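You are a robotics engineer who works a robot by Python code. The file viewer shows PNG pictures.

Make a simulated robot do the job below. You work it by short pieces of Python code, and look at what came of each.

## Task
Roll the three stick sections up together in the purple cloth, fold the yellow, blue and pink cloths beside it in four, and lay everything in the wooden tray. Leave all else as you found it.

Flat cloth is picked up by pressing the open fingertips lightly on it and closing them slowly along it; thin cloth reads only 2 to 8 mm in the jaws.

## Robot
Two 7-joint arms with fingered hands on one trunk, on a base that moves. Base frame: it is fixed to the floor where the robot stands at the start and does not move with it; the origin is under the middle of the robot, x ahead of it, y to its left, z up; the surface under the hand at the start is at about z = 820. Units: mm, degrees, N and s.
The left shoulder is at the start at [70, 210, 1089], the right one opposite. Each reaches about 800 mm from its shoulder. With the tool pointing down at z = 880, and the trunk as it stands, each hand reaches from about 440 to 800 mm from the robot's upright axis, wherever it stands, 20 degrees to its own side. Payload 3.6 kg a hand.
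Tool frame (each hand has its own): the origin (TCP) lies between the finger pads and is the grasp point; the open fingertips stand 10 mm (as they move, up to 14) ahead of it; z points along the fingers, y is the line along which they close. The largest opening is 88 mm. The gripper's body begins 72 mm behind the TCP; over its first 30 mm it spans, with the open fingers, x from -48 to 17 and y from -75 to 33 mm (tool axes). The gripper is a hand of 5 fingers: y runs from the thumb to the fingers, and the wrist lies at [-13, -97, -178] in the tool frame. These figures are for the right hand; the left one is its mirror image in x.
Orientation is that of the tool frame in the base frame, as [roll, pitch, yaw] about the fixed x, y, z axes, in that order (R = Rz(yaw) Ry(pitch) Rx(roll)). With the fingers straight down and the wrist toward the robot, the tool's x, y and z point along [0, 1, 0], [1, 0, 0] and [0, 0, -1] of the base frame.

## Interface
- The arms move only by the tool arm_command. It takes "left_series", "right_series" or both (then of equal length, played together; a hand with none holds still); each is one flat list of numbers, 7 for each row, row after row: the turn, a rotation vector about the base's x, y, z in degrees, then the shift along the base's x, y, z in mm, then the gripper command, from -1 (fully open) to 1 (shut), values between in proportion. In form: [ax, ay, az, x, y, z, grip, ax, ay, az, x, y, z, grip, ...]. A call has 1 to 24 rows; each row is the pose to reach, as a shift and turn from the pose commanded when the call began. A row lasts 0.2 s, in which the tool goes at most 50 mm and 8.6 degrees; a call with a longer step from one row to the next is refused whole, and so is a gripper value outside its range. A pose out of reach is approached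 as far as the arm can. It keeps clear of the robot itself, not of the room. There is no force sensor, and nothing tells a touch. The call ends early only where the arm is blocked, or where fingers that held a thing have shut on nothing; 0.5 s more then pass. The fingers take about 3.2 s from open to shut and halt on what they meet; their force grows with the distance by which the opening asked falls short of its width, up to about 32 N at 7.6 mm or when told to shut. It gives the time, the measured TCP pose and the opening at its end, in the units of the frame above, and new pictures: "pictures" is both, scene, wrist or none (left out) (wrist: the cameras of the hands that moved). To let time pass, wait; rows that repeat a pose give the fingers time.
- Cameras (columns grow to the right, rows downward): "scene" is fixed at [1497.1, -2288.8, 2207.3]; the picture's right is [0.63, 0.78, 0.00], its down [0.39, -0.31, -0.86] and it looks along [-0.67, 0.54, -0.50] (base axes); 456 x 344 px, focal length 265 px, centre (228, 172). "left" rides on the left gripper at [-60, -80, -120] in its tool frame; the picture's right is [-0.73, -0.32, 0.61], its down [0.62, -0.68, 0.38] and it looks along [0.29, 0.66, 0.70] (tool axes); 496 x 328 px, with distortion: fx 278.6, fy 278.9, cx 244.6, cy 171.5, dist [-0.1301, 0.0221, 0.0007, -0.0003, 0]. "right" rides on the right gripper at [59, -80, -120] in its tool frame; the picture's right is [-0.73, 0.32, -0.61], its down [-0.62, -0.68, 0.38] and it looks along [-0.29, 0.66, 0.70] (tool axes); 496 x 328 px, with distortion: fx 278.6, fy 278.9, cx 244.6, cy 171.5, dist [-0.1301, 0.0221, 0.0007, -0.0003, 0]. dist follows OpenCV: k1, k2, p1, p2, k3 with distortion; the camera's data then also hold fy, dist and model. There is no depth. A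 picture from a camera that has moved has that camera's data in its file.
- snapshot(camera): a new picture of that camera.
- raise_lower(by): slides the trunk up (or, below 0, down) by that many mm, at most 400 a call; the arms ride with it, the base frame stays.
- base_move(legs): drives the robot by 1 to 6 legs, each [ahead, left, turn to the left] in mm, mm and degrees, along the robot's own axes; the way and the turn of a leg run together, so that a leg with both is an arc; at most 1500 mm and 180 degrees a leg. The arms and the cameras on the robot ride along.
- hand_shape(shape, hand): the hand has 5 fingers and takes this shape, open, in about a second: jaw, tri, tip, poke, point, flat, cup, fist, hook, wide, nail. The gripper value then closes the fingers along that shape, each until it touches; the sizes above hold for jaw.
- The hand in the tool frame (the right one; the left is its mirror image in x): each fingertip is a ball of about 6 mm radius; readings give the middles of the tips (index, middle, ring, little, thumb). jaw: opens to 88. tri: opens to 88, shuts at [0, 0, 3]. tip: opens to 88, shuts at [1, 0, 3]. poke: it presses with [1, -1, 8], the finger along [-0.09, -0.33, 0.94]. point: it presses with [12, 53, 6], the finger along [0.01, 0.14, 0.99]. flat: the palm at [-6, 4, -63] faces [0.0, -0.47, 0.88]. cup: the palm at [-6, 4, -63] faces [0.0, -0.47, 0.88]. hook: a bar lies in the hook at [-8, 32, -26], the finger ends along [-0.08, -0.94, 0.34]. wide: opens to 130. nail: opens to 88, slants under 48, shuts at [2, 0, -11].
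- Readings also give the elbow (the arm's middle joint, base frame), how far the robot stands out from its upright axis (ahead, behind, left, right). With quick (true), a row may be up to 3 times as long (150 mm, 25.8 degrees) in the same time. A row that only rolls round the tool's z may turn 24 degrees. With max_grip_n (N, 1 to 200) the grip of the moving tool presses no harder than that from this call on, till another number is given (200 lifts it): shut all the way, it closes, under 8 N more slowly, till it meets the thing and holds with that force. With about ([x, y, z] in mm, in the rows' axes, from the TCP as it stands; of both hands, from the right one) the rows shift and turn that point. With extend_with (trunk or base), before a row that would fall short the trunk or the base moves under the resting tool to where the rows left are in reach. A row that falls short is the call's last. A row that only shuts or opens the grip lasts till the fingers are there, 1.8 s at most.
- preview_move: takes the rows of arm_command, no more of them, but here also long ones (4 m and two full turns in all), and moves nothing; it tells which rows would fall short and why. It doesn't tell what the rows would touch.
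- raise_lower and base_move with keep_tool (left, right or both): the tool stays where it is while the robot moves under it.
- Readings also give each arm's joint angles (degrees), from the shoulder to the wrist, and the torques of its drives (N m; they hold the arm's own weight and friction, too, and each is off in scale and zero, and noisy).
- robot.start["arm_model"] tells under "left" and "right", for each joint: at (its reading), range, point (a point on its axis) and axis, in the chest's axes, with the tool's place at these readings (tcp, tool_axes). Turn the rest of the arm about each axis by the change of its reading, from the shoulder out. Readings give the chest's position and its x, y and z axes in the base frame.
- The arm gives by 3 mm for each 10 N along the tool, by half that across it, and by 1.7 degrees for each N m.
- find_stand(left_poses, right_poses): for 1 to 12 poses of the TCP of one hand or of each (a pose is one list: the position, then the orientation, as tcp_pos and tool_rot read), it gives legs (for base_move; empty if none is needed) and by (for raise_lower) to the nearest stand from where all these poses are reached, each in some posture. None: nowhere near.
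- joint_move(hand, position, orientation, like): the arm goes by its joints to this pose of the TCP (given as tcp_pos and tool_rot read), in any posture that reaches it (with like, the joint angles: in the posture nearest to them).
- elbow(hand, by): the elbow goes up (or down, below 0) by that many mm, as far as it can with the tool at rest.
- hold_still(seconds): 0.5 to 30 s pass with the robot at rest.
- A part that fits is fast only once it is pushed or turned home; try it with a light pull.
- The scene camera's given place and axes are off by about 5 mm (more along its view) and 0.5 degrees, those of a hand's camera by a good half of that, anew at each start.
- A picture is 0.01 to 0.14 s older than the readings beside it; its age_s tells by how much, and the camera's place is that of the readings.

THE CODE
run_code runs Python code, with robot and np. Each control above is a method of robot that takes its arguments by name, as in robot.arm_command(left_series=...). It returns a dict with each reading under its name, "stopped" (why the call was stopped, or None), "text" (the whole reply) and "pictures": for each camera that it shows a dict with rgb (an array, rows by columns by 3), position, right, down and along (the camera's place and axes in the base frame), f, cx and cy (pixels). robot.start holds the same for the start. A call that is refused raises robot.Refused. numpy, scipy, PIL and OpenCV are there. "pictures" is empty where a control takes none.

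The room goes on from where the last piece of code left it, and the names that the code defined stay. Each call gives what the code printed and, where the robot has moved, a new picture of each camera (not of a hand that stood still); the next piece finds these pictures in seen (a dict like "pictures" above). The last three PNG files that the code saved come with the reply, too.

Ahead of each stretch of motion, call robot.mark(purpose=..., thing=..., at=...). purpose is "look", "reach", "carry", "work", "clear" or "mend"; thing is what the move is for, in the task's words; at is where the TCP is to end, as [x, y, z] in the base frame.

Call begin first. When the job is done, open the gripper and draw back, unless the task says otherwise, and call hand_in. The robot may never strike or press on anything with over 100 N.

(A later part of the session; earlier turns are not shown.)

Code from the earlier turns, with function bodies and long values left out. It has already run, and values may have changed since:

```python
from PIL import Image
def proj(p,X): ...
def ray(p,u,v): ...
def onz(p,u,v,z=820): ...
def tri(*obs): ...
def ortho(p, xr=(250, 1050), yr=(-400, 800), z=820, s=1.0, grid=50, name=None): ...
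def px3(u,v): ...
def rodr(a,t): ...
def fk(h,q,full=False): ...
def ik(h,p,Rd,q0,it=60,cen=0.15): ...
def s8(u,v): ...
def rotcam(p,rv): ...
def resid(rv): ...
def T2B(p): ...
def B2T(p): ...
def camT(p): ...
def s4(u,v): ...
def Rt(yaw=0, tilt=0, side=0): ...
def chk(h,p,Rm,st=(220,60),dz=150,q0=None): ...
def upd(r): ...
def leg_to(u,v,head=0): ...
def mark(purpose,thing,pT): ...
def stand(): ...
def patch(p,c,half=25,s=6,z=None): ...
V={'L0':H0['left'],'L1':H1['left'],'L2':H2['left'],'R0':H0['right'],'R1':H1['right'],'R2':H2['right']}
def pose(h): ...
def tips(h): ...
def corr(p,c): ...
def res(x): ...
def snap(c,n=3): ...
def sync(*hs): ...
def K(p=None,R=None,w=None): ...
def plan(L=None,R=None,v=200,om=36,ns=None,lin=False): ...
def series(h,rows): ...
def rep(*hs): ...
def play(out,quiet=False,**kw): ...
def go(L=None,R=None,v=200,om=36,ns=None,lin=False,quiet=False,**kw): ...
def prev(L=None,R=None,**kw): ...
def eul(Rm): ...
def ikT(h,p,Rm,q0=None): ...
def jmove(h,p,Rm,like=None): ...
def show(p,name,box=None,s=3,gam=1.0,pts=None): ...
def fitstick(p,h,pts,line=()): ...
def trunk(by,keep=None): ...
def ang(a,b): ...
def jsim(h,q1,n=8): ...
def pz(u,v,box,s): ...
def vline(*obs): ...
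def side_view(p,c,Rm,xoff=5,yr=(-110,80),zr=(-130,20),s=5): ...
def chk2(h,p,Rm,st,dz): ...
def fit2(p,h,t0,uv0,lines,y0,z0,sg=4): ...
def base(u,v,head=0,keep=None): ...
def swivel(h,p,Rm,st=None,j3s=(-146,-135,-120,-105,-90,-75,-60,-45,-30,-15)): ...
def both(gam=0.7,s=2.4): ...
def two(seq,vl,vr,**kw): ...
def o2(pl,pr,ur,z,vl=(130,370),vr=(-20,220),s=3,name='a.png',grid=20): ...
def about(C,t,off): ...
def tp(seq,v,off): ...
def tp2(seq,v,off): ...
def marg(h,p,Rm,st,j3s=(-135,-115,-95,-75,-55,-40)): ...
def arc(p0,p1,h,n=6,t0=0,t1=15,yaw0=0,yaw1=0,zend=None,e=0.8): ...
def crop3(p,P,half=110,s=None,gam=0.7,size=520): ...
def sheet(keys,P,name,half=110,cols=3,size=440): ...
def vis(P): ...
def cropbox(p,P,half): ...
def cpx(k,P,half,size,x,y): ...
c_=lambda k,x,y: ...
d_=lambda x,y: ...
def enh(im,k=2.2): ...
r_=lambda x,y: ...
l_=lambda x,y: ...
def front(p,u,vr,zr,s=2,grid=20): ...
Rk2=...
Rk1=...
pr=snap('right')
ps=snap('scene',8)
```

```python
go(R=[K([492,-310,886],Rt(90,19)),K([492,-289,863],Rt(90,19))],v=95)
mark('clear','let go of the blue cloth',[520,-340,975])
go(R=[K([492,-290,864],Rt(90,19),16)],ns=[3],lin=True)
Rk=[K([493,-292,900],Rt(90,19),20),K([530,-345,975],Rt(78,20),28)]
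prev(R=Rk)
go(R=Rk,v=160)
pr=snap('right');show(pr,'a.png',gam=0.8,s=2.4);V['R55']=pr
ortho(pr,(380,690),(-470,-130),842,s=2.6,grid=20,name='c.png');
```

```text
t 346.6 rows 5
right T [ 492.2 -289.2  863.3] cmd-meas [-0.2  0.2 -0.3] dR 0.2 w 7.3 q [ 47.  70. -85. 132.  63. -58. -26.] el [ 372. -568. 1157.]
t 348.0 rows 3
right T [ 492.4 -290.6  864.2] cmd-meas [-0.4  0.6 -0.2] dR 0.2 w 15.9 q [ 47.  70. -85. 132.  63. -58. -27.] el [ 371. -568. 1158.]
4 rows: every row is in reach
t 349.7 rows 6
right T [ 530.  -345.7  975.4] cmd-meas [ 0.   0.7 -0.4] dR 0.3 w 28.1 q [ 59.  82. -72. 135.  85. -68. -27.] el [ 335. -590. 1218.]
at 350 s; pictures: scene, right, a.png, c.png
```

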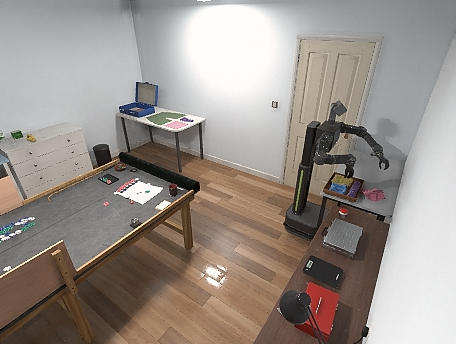

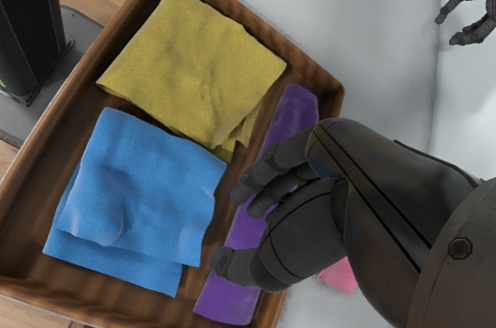

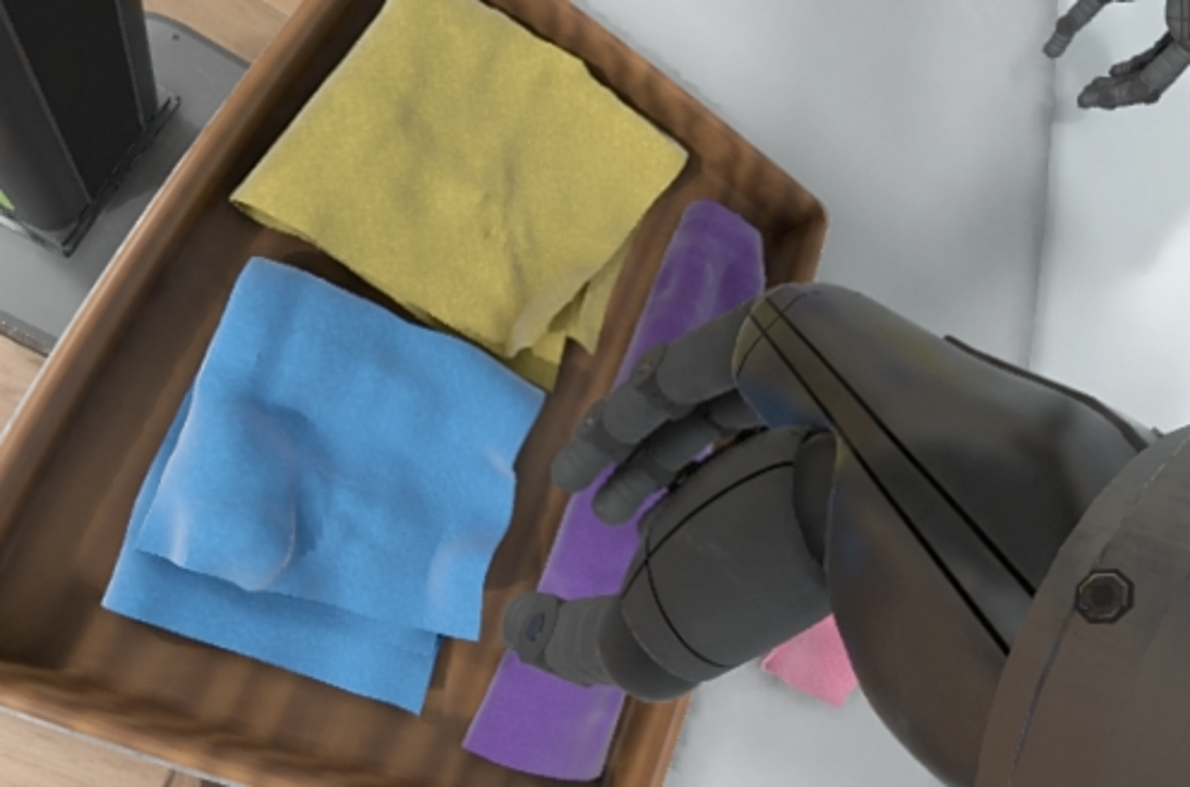

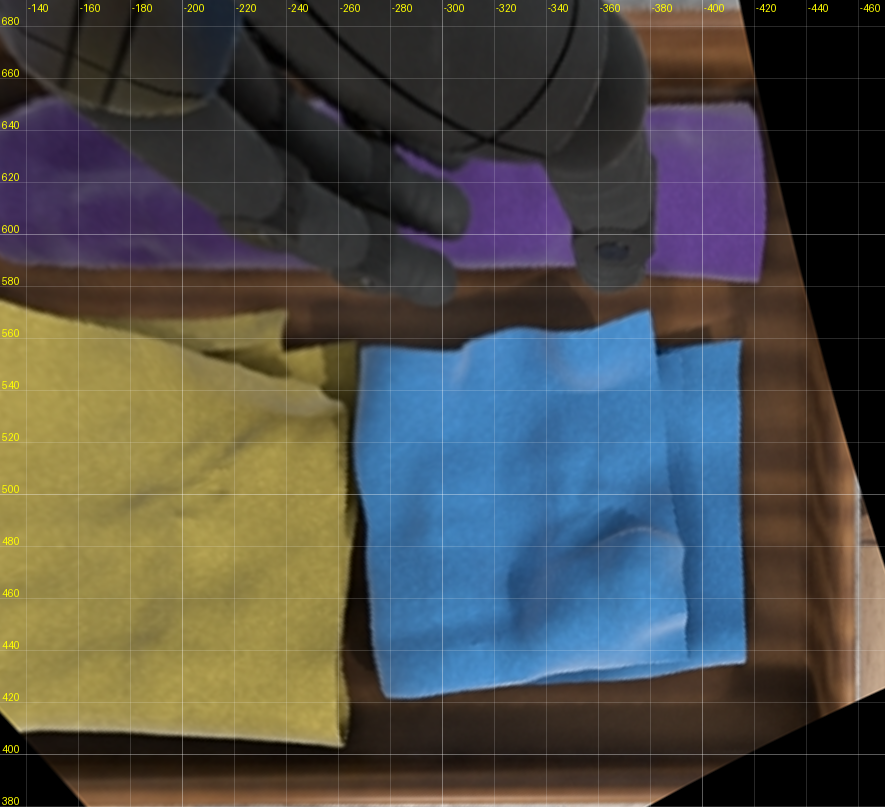

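```python
pr=snap('right',8);V['R55']=pr
PY=[553,-245,840]
Image.fromarray(np.hstack([np.array(enh(crop3(V[k],PY,50,size=440),1.8)) for k in ('R37','R55','R54')])).save('a.png')
PBl=[550,-395,838]
enh(crop3(pr,PBl,55,size=700),1.8).save('b.png')
```

```text
at 350 s; pictures: a.png, b.png
```

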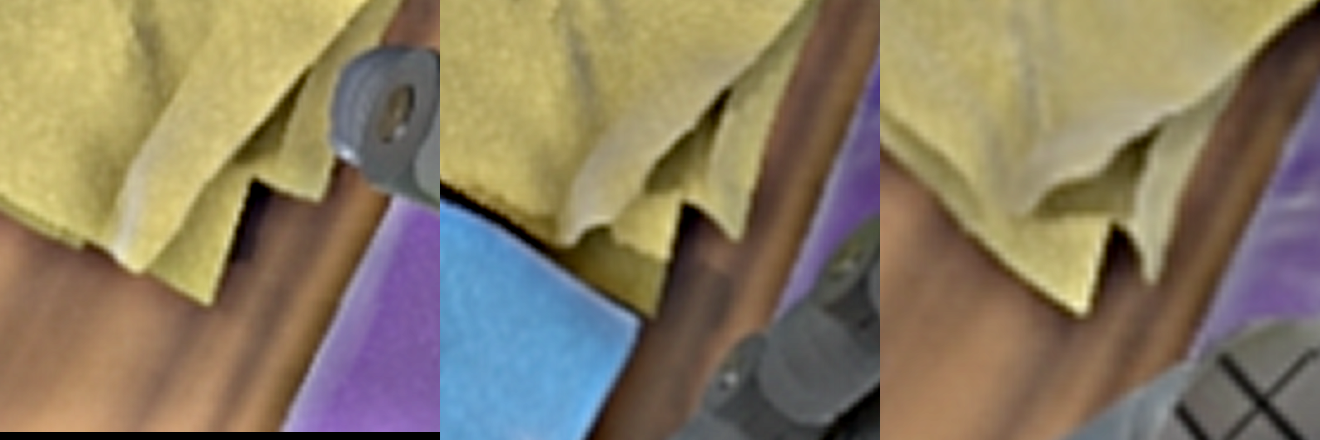

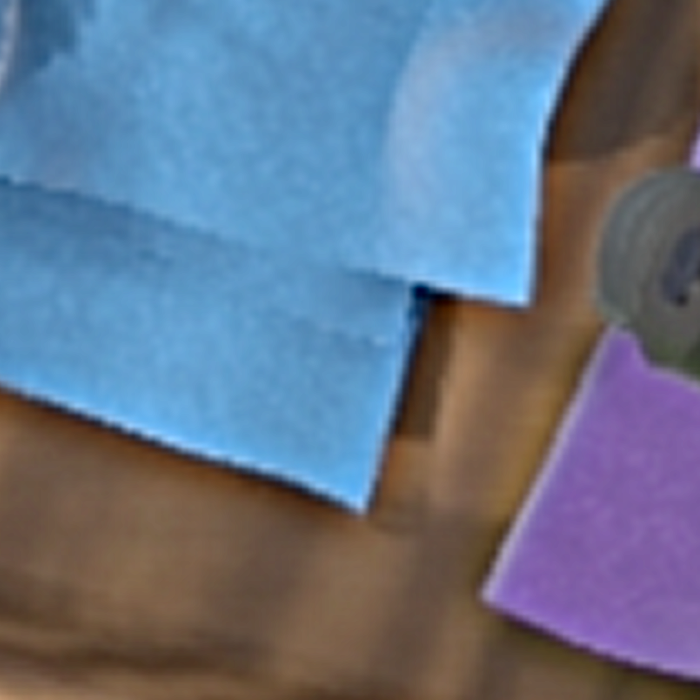

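```python
Rk=[K([640,-375,975],Rt(58,14),28),K([760,-385,965],Rt(40,8),28)]
Lk=[K([780,30,955],Rt(-36,-6),28),K([785,-40,960],Rt(-46,-2),28)]
prev(L=Lk,R=Rk)
mark('reach','pink cloth, its corners',[760,-385,965])
go(L=Lk,R=Rk,v=190)
pl,pr=snap('left',8),snap('right',8);V['L60'],V['R60']=pl,pr
PP=[785,-255,835]
enh(crop3(pr,PP,140,size=1100),1.6).save('a.png');enh(crop3(pl,PP,140,size=1100),1.6).save('b.png')
o2(pl,pr,(660,920),835,vl=(-380,-130),vr=(-380,-130),name='c.png',s=2.7)
```

```text
7 rows: every row is in reach
t 352.6 rows 8
left T [785.7 -40.7 960.1] cmd-meas [-0.7  0.7 -0.1] dR 0.3 w 28.6 q [ 77.  32. -90.  88.  69. -44.  16.] el [ 538.  269. 1181.]
right T [ 760.1 -386.   965.2] cmd-meas [-0.1  1.  -0.2] dR 0.1 w 28.1 q [ 66.  60. -72.  88.  86. -58. -16.] el [ 436. -542. 1180.]
at 353 s; pictures: scene, right, left, a.png, b.png, c.png
```

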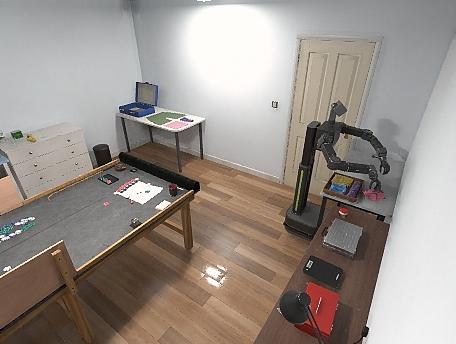

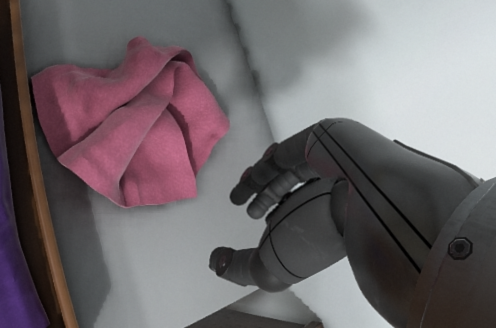

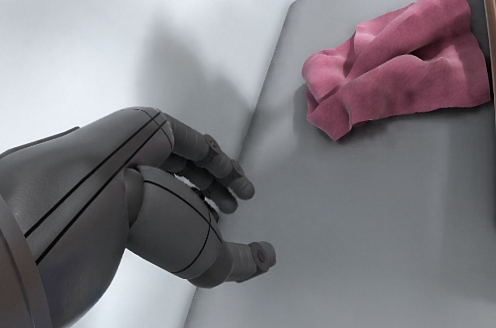

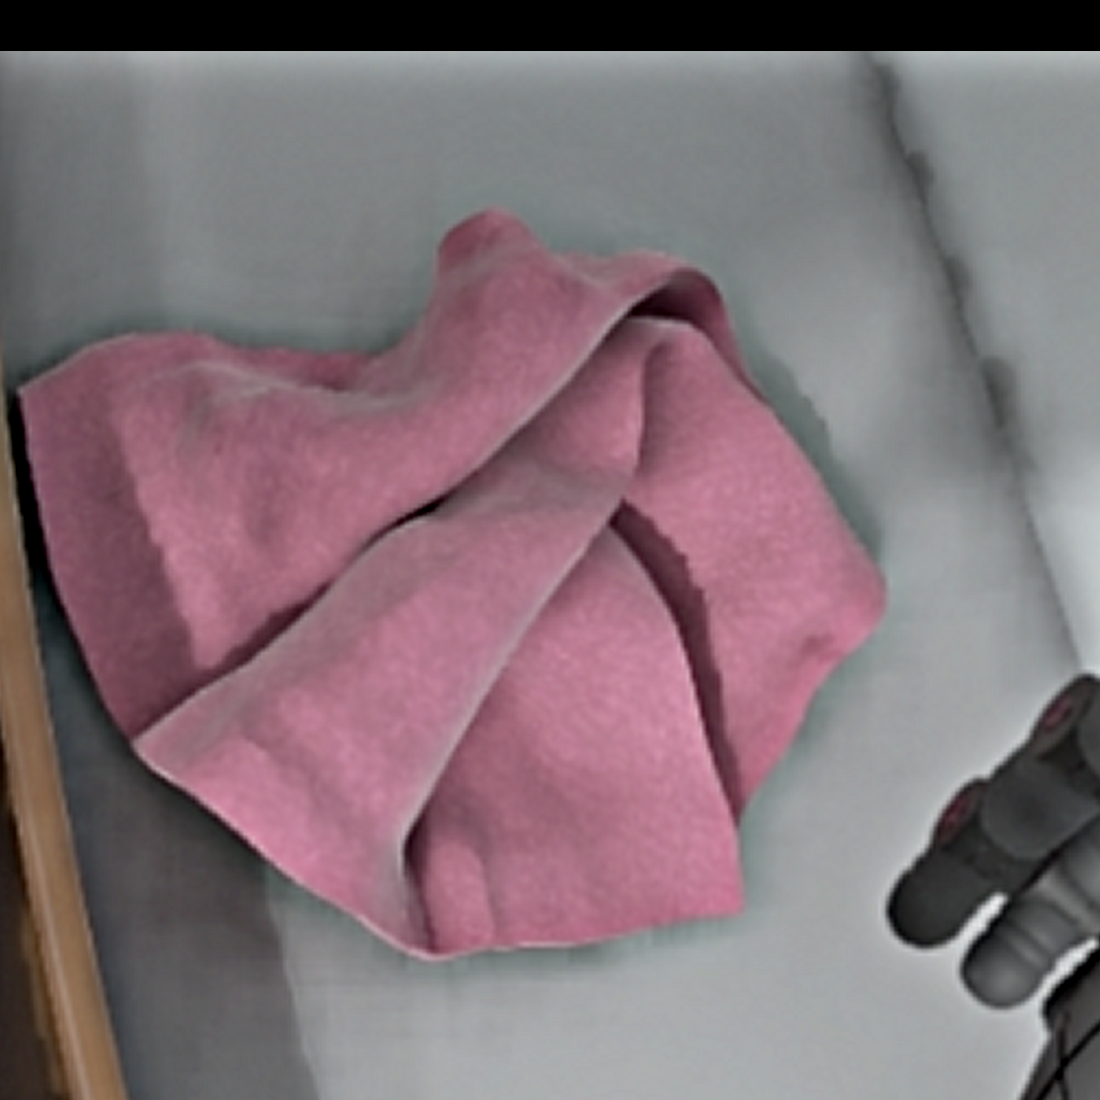

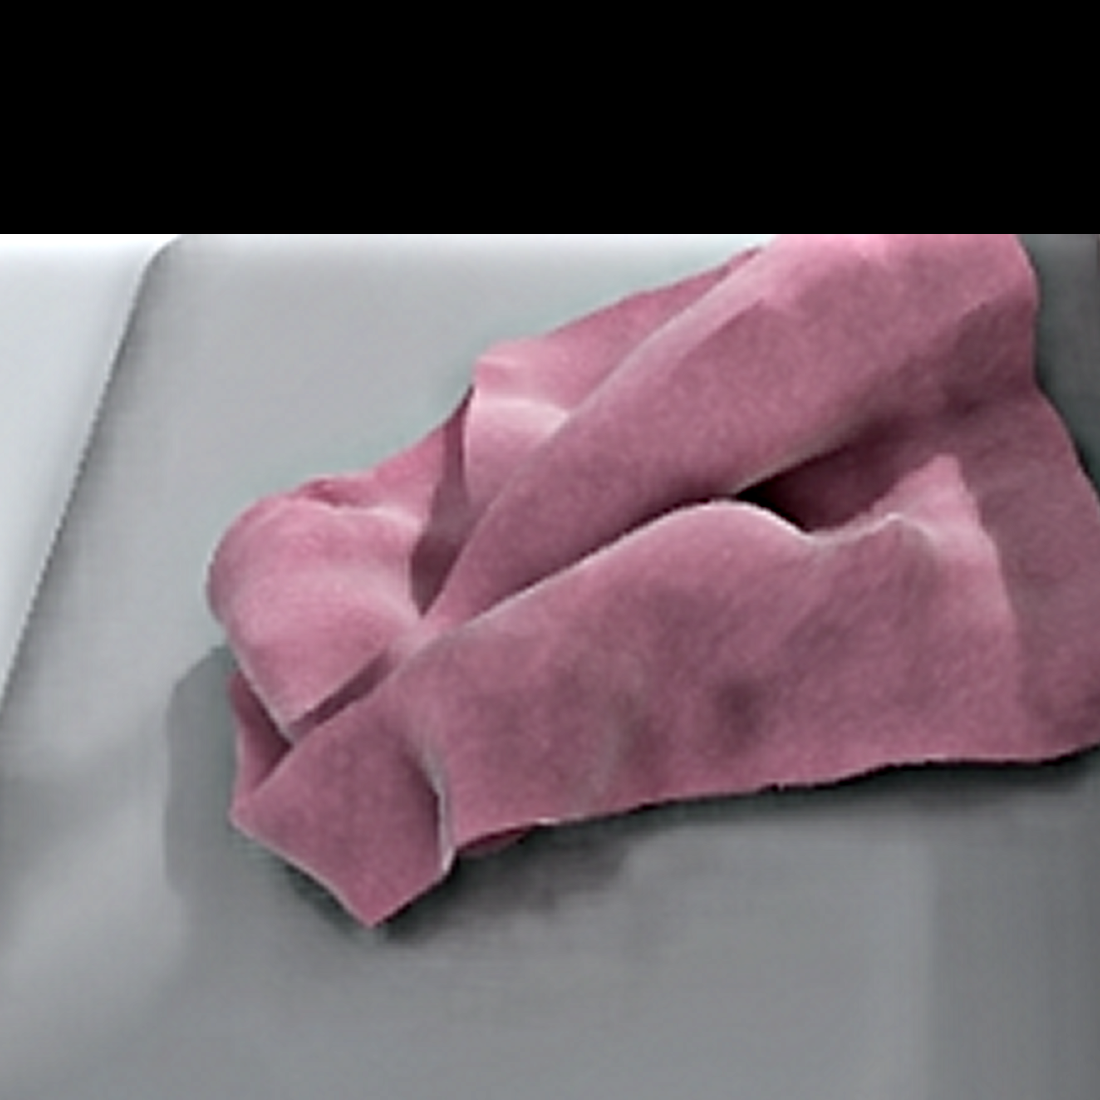

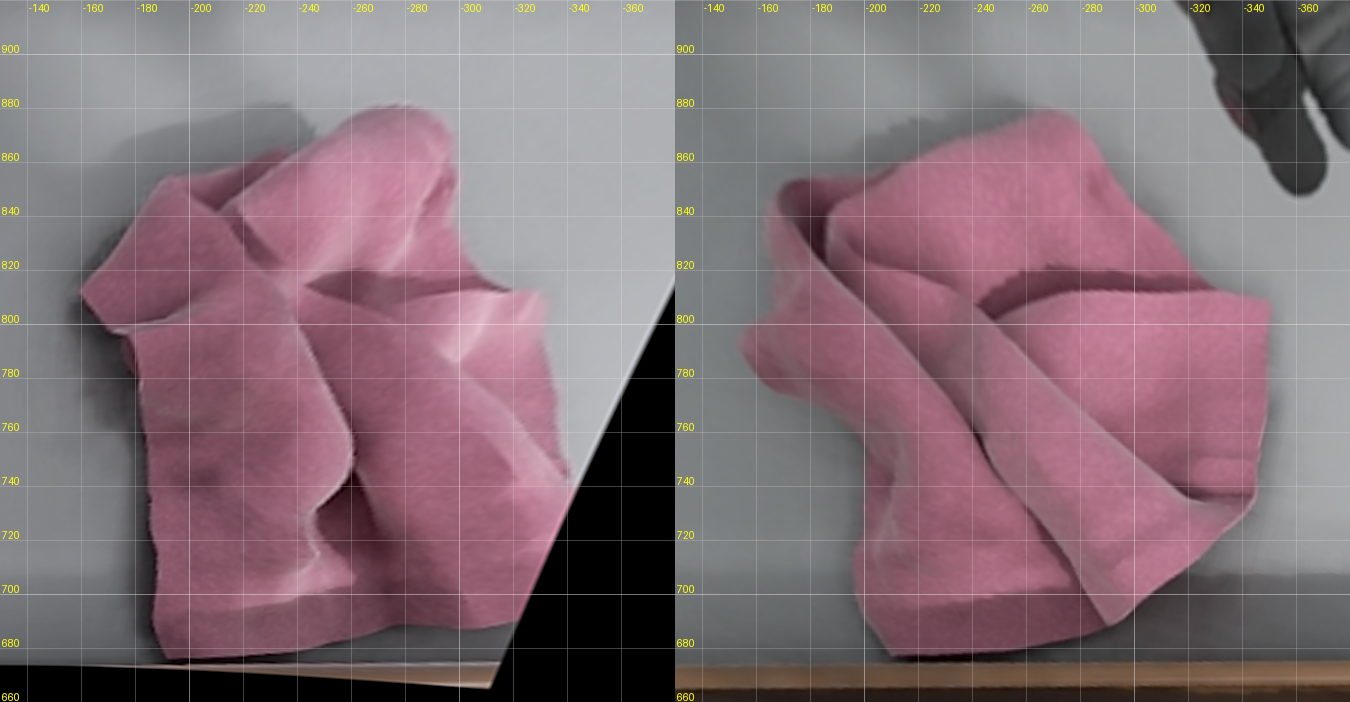

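```python
r_=lambda x,y:cpx('R60',PP,140,1100,x,y);l_=lambda x,y:cpx('L60',PP,140,1100,x,y)
for n,a,b in [('D2',(745,912),(478,357)),('tunnel top',(135,742),(1020,240)),('arch',(492,210),(447,850)),('bump',(200,368),(895,515))]:
    X,e=tri(r_(*a),l_(*b));print(n,X.round(1),np.round(e,1))
for z in (822,828,835): print(z,'D1',onz(*r_(18,392),z).round(),'D2',onz(*r_(745,912),z).round(),'left edge',onz(*l_(1040,762),z).round(),onz(*r_(130,335),z).round())
for st in [(200,-80,0,1245),(200,-80,0,1210),(215,-90,0,1215)]:
    print(st,marg('right',[786,-326,828],Rt(75,-8),st),marg('right',[786,-326,828],Rt(85,-8),st),marg('left',[701,-214,828],Rt(-85,-8),st),marg('left',[701,-214,828],Rt(-70,-8),st))
```

```text
D2 [ 818.8 -348.8  819.2] [1.7 1.7]
tunnel top [ 688.6 -296.4  853.7] [0.7 0.7]
arch [ 787.7 -166.4  850.3] [2.8 2.8]
bump [ 710.6 -222.6  861.5] [0.7 0.7]
822 D1 [ 677. -202.  822.] D2 [ 816. -349.  822.] left edge [ 691. -195.  822.] [ 702. -188.  822.]
828 D1 [ 677. -206.  828.] D2 [ 812. -350.  828.] left edge [ 691. -191.  828.] [ 701. -192.  828.]
835 D1 [ 677. -211.  835.] D2 [ 809. -351.  835.] left edge [ 691. -186.  835.] [ 701. -197.  835.]
(200, -80, 0, 1245) -21/0/20/21/15/10 x/-1/8/6/3/1 -16/25/27/26/22/16 12/28/31/30/24/18
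(200, -80, 0, 1210) -17/4/24/21/15/9 -17/3/14/10/4/0 -16/27/30/29/23/14 12/29/33/32/26/19
(215, -90, 0, 1215) -16/6/26/25/17/11 -15/5/19/14/8/2 -16/30/33/32/22/13 12/32/36/34/26/18
at 353 s; pictures: none, as the robot has not moved
```

```python
Lk=[K([745,-120,950],Rt(-66,-4),20),K([703,-196,925],Rt(-85,-4),14)]
Rk=[K([778,-362,948],Rt(60,2),26),K([792,-338,920],Rt(78,-4),23)]
prev(L=Lk,R=Rk)
mark('reach','pink cloth, two corners',[792,-330,828])
go(L=Lk,R=Rk,v=170)
trunk(-35)
pl,pr=both();V['L61'],V['R61']=pl,pr
o2(pl,pr,(660,840),828,vl=(-300,-150),vr=(-380,-230),name='c.png',s=4.4)
```

```text
6 rows: every row is in reach
t 355.1 rows 6
left T [ 704.1 -196.8  925.2] cmd-meas [-1.1  0.8 -0.2] dR 0.2 w 14.0 q [ 71.  12. -89.  76.  90. -44. -28.] el [ 559.  165. 1144.]
right T [ 791.9 -339.   920.1] cmd-meas [ 0.1  1.  -0.1] dR 0.0 w 25.4 q [ 61.  43. -64.  58. 109. -69. -76.] el [ 490. -479. 1137.]
stand [ 200.1  -80.4    0.3 1210.5]
left T [ 703.6 -196.7  890.2] cmd-meas [0. 0. 0.] dR 0.0 w 14.0 q [ 72.  12. -91.  76.  91. -43. -28.] el [ 560.  165. 1113.]
right T [ 791.6 -338.6  885.8] cmd-meas [0. 0. 0.] dR 0.0 w 25.4 q [ 61.  43. -65.  58. 110. -69. -76.] el [ 491. -480. 1105.]
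at 356 s; pictures: scene, right, left, a.png, b.png, c.png
```

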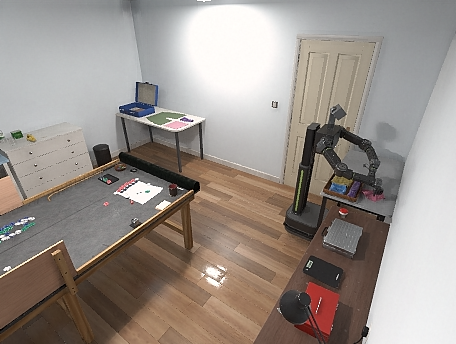

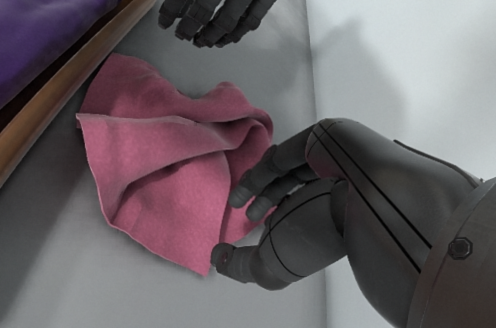

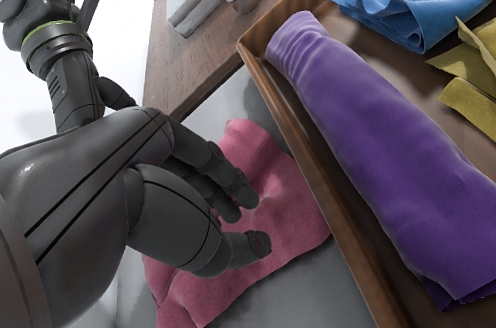

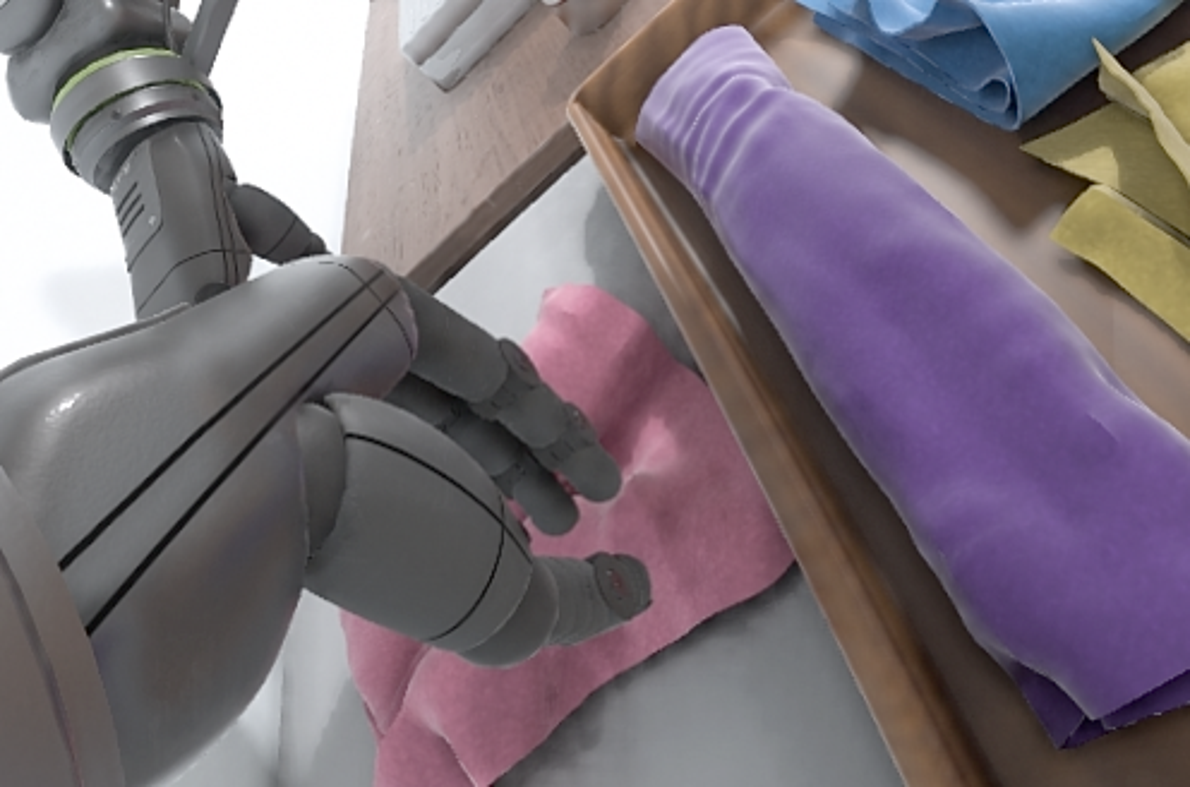

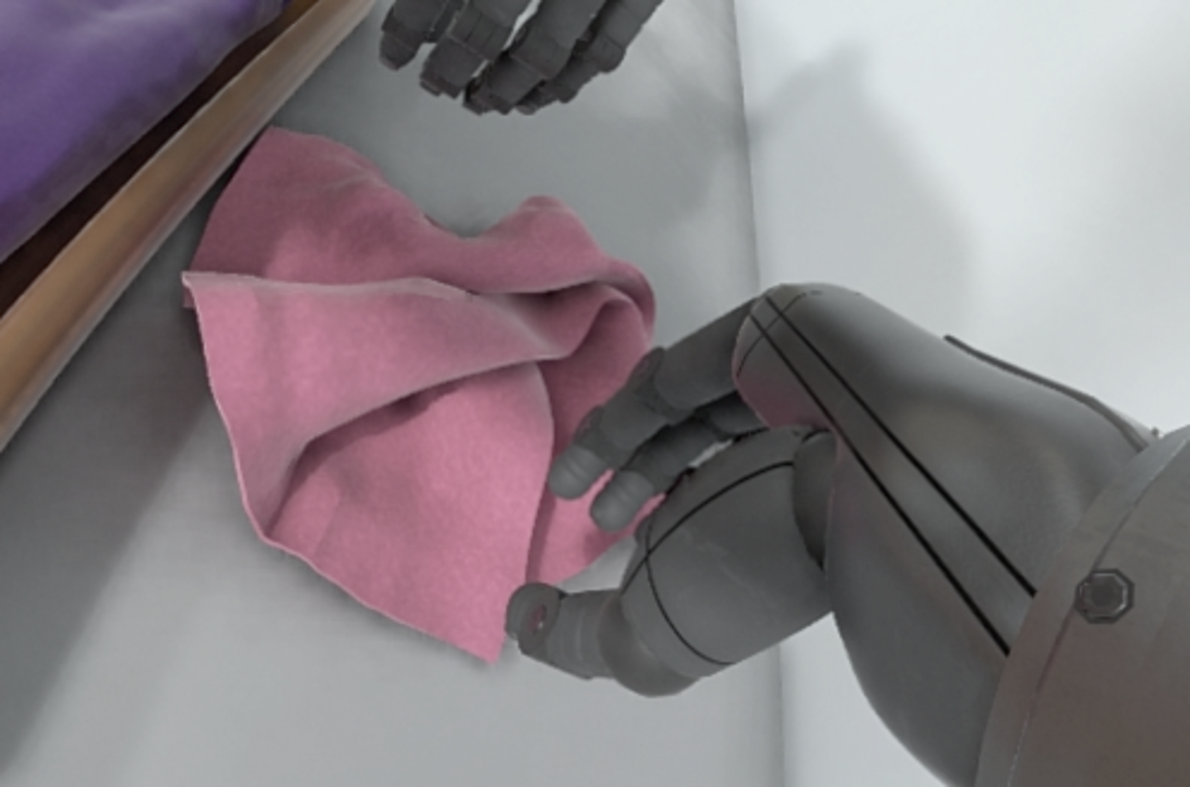

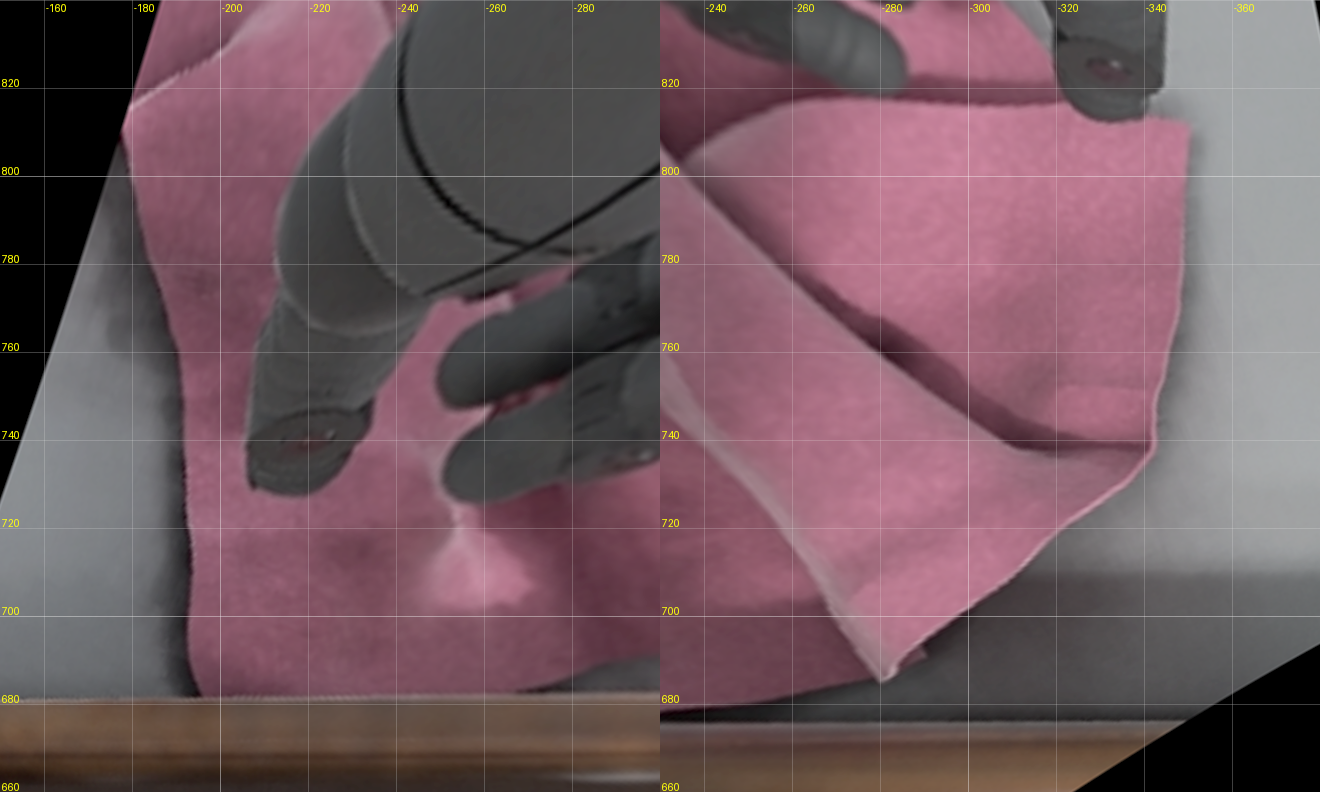

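```python
Lk=[K([702,-210,855],Rt(-87,-3),24),K([701,-214,827.8],Rt(-87,-3),24)]
Rk=[K([791,-331,855],Rt(81,-3),23),K([791,-328,828],Rt(81,-3),23)]
prev(L=Lk,R=Rk)
mark('reach','pink cloth, two corners',[791,-328,828])
go(L=Lk,R=Rk,v=75)
print(tips('left'));print(tips('right'))
pl,pr=both()
```

```text
2 rows: every row is in reach
t 357.8 rows 5
left T [ 700.3 -214.3  831.9] cmd-meas [ 0.7  0.3 -4.1] dR 0.3 w 24.0 q [ 65.   5. -91.  64.  92. -42. -37.] el [ 549.  127. 1080.]
right T [ 790.8 -328.   831. ] cmd-meas [ 0.2 -0.  -3. ] dR 0.4 w 24.0 q [ 58.  36. -65.  47. 109. -68. -86.] el [ 503. -449. 1083.]
[[ 696.5 -232.5  830.6]
 [ 709.6 -232.3  829. ]
 [ 725.6 -231.2  833.2]
 [ 737.6 -231.7  843.2]
 [ 701.3 -195.8  829.7]]
[[ 788.2 -312.1  828.5]
 [ 802.5 -312.2  829.3]
 [ 815.3 -318.1  831.8]
 [ 829.4 -317.2  843. ]
 [ 788.  -343.6  828.1]]
at 359 s; pictures: scene, right, left, a.png, b.png
```

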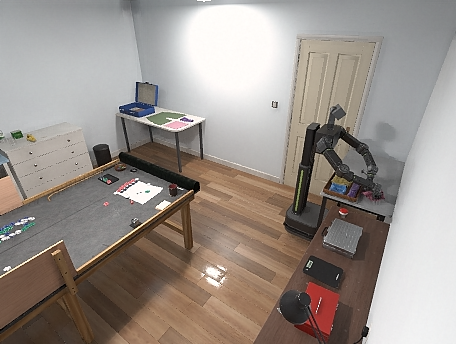

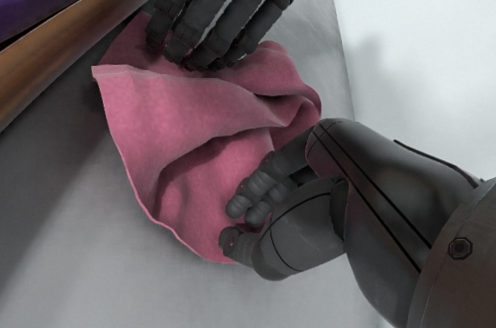

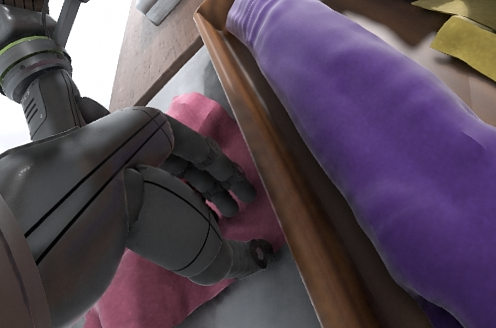

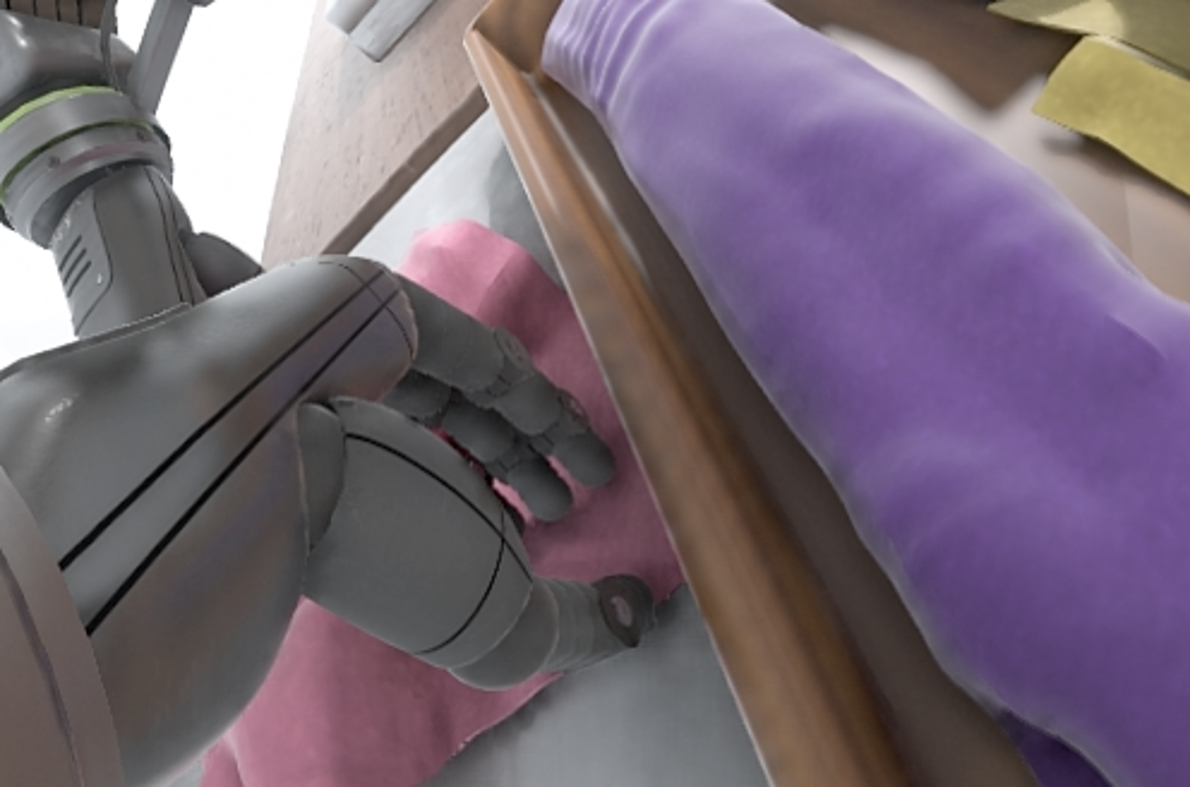

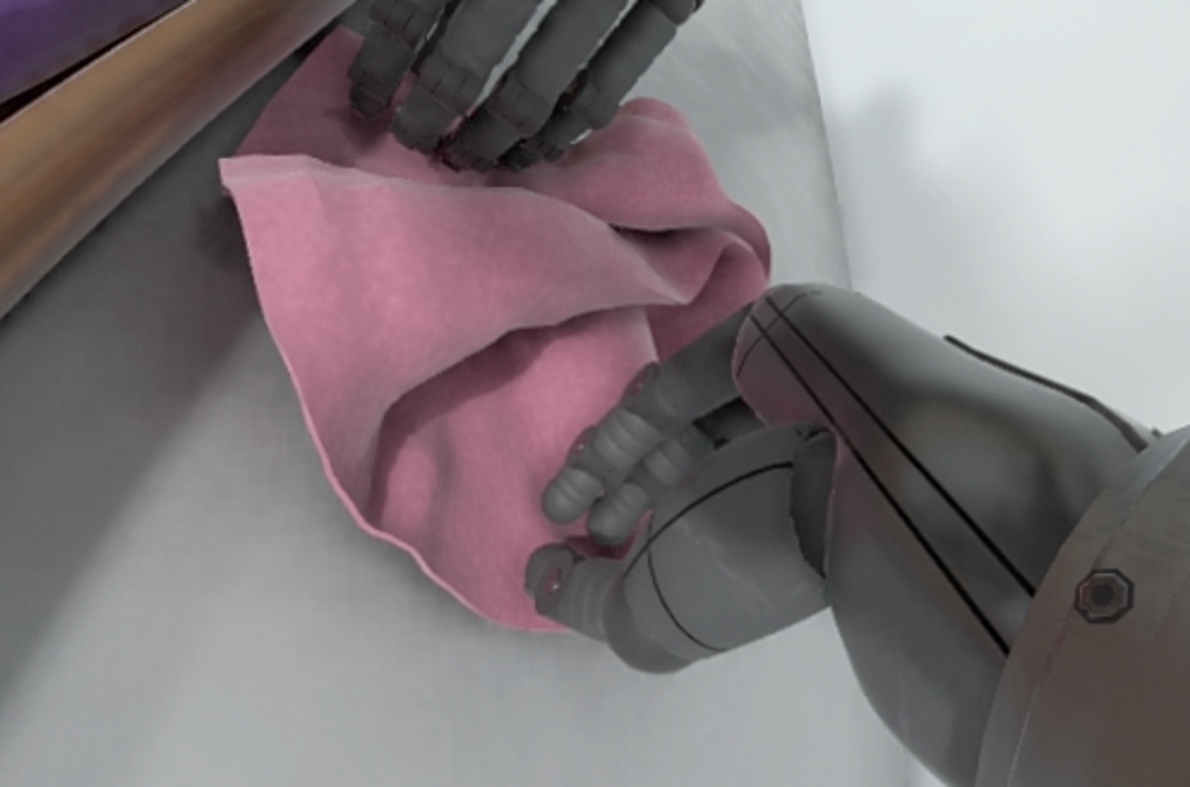

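```python
mark('work','pinch two corners of the pink cloth',[791,-328,828])
Lk=[K([701,-214,828.2],Rt(-87,-3),20),K([701,-214,827.8],Rt(-87,-6),10),K([701,-214,827.4],Rt(-87,-10),0)]
Rk=[K([791,-328,828.2],Rt(81,-3),17),K([791,-328,827.8],Rt(81,-6),9),K([791,-328,827.5],Rt(81,-9),0)]
go(L=Lk,R=Rk,ns=[2,4,4],lin=True,max_grip_n=13)
print(tips('left'));print(tips('right'))
pl,pr=both()
```

```text
t 362.0 rows 10
left T [ 700.9 -214.4  829. ] cmd-meas [ 0.1  0.4 -1.6] dR 0.4 w 6.2 q [ 61.   8. -86.  66.  95. -39. -45.] el [ 540.  144. 1062.]
right T [ 792.  -327.3  829.6] cmd-meas [-1.  -0.7 -2.1] dR 0.4 w 6.8 q [ 56.  35. -61.  42. 114. -71. -92.] el [ 502. -444. 1075.]
[[ 696.2 -220.2  827.9]
 [ 710.  -221.7  828.4]
 [ 724.9 -216.9  828.3]
 [ 737.1 -215.3  839.4]
 [ 700.9 -214.5  830.6]]
[[ 788.3 -315.9  829.1]
 [ 802.3 -319.7  828.4]
 [ 814.7 -326.   831.2]
 [ 828.1 -328.8  840.7]
 [ 790.9 -328.6  829.4]]
at 362 s; pictures: scene, right, left, a.png, b.png
```

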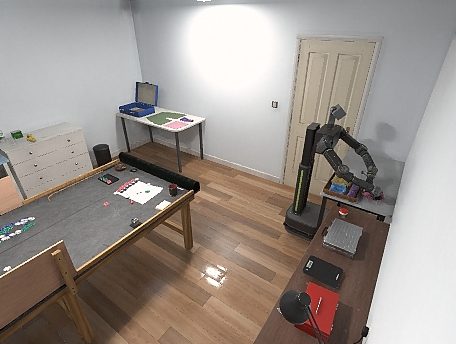

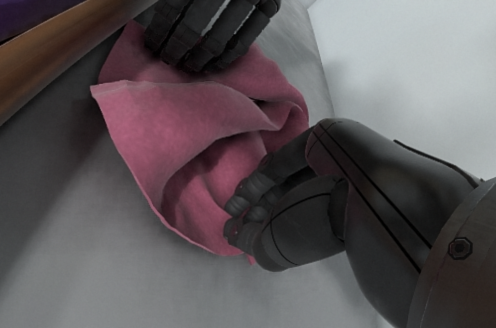

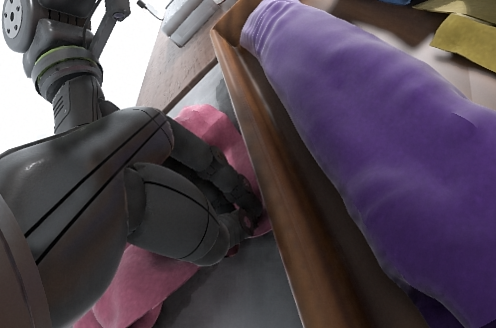

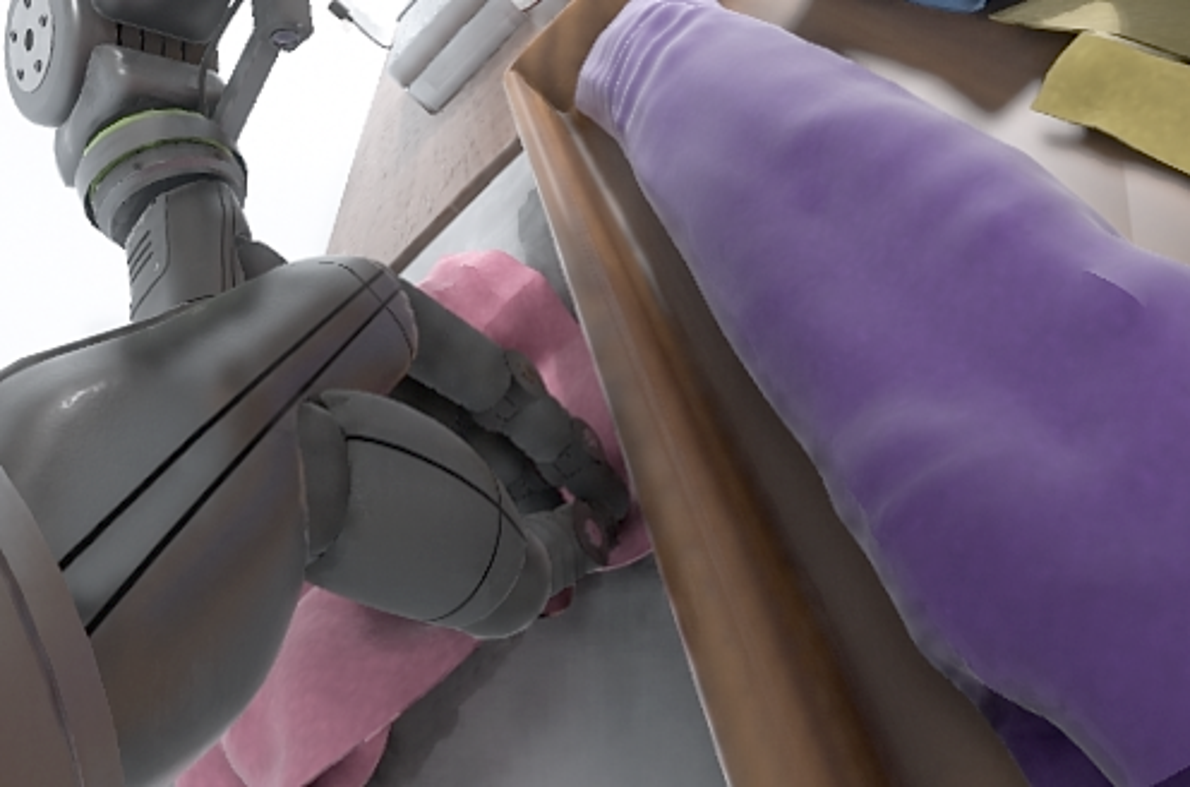

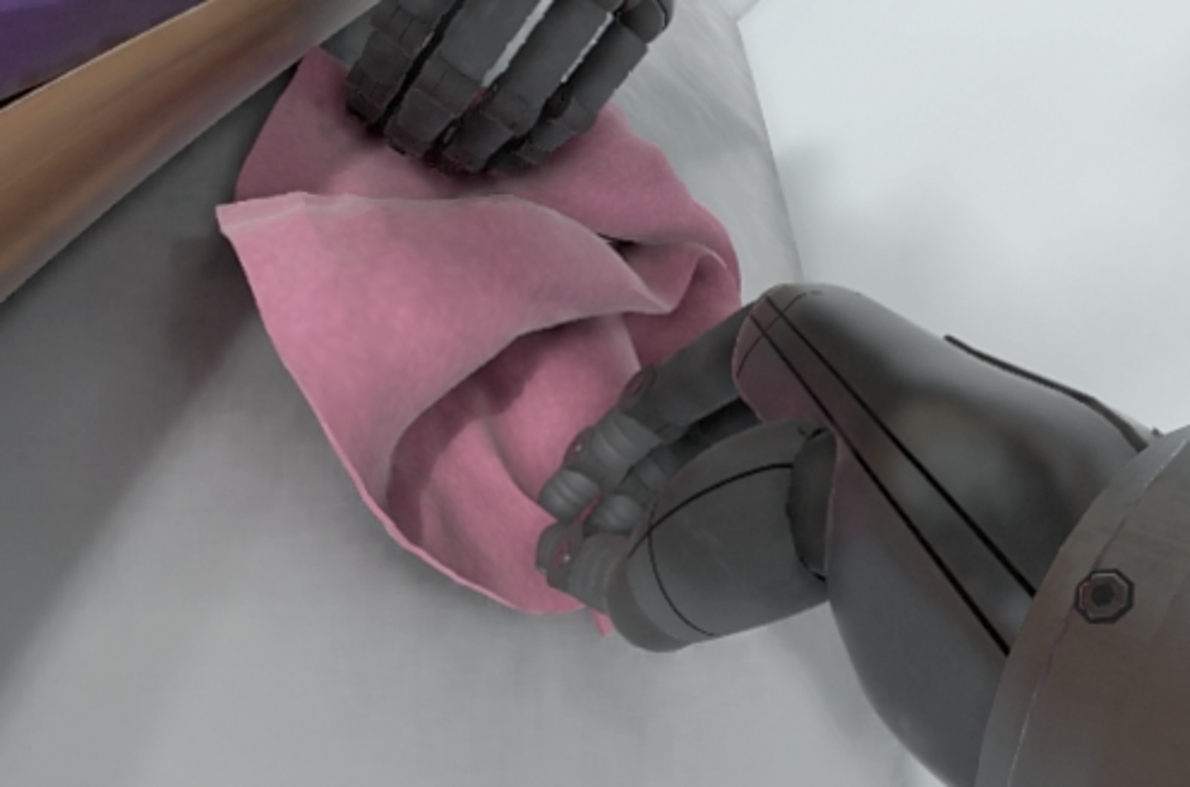

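```python
pl,pr=snap('left',8),snap('right',8)
show(pl,'a.png',box=(195,170,305,280),gam=0.45,s=8);show(pr,'b.png',box=(180,170,290,280),gam=0.5,s=8)
```

```text
at 362 s; pictures: a.png, b.png
```

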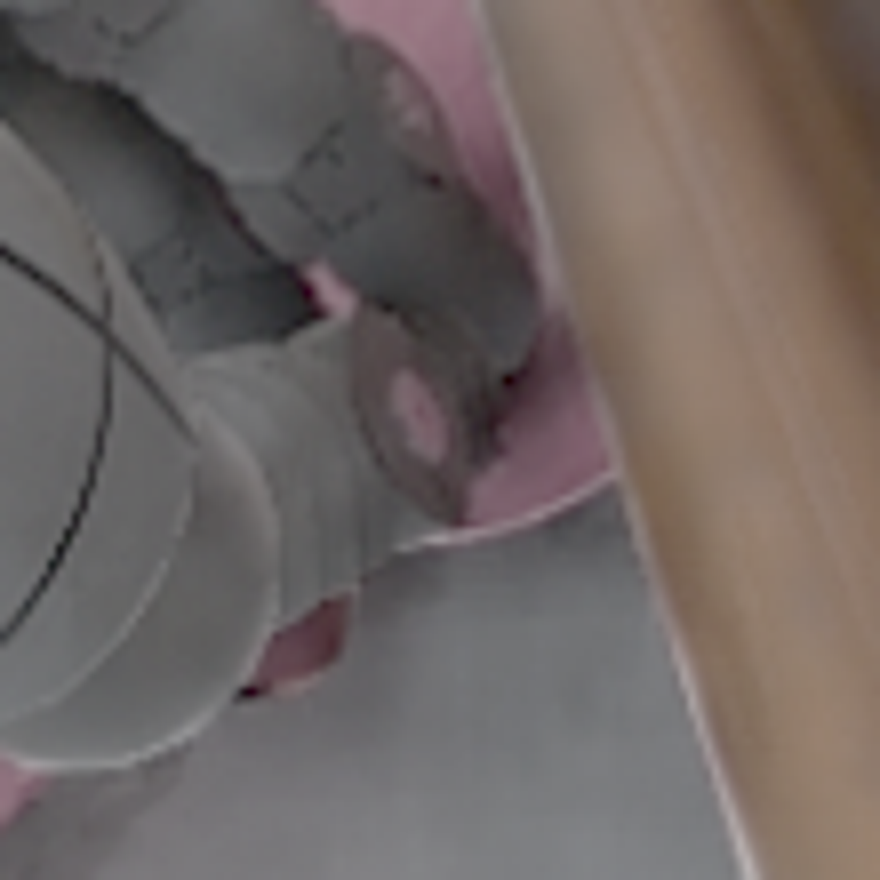

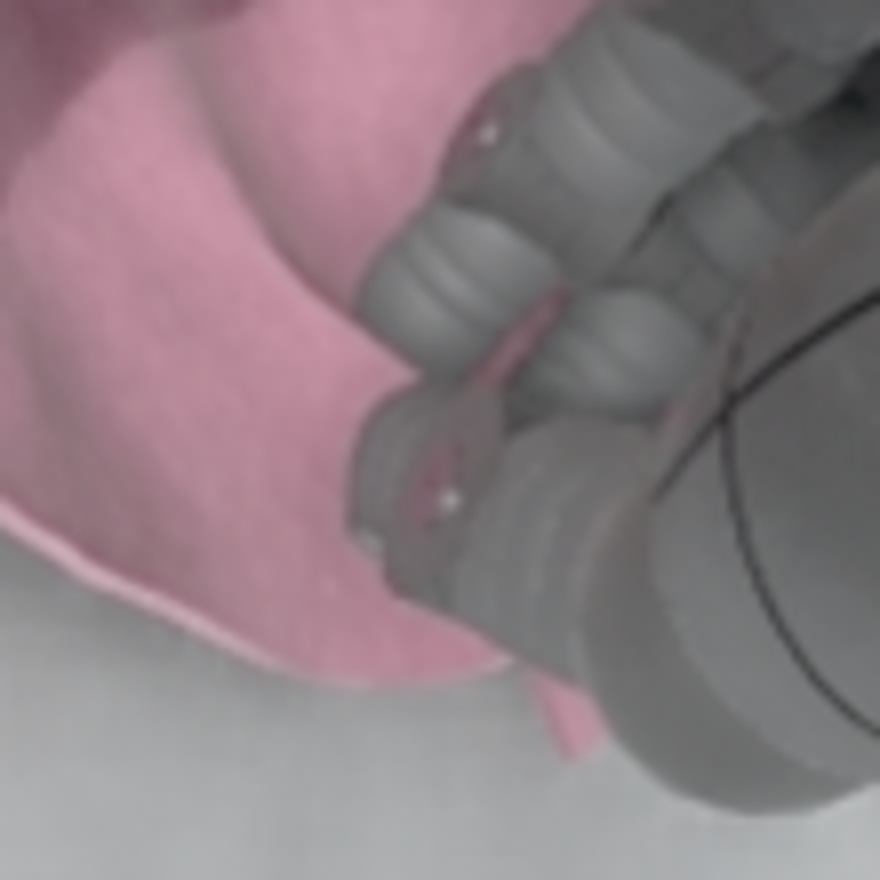

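```python
mark('work','lift the corners of the pink cloth',[792,-330,855])
try: go(L=[K([706,-212,852],Rt(-87,-8))],R=[K([793,-331,855],Rt(81,-8))],v=60)
except RuntimeError as e: print(e)
print(tips('left'));print(tips('right'))
pl,pr=both()
```

```text
t 363.3 rows 3
left T [ 706.1 -212.   851.6] cmd-meas [-0.1  0.   0.4] dR 0.4 w 5.7 q [ 65.   8. -88.  68.  95. -41. -40.] el [ 550.  147. 1081.]
right T [ 793.2 -330.7  854.2] cmd-meas [-0.2 -0.3  0.8] dR 0.3 w 6.2 q [ 58.  38. -61.  48. 112. -71. -87.] el [ 498. -458. 1084.]
[[ 701.4 -217.8  850.4]
 [ 715.3 -217.1  850.1]
 [ 730.2 -214.5  850.7]
 [ 742.4 -213.2  861.8]
 [ 706.6 -213.   854.3]]
[[ 790.4 -320.4  852.4]
 [ 803.5 -323.1  852.8]
 [ 816.2 -330.5  854.8]
 [ 828.8 -331.9  864.9]
 [ 792.8 -332.4  854. ]]
at 363 s; pictures: scene, right, left, a.png, b.png
```

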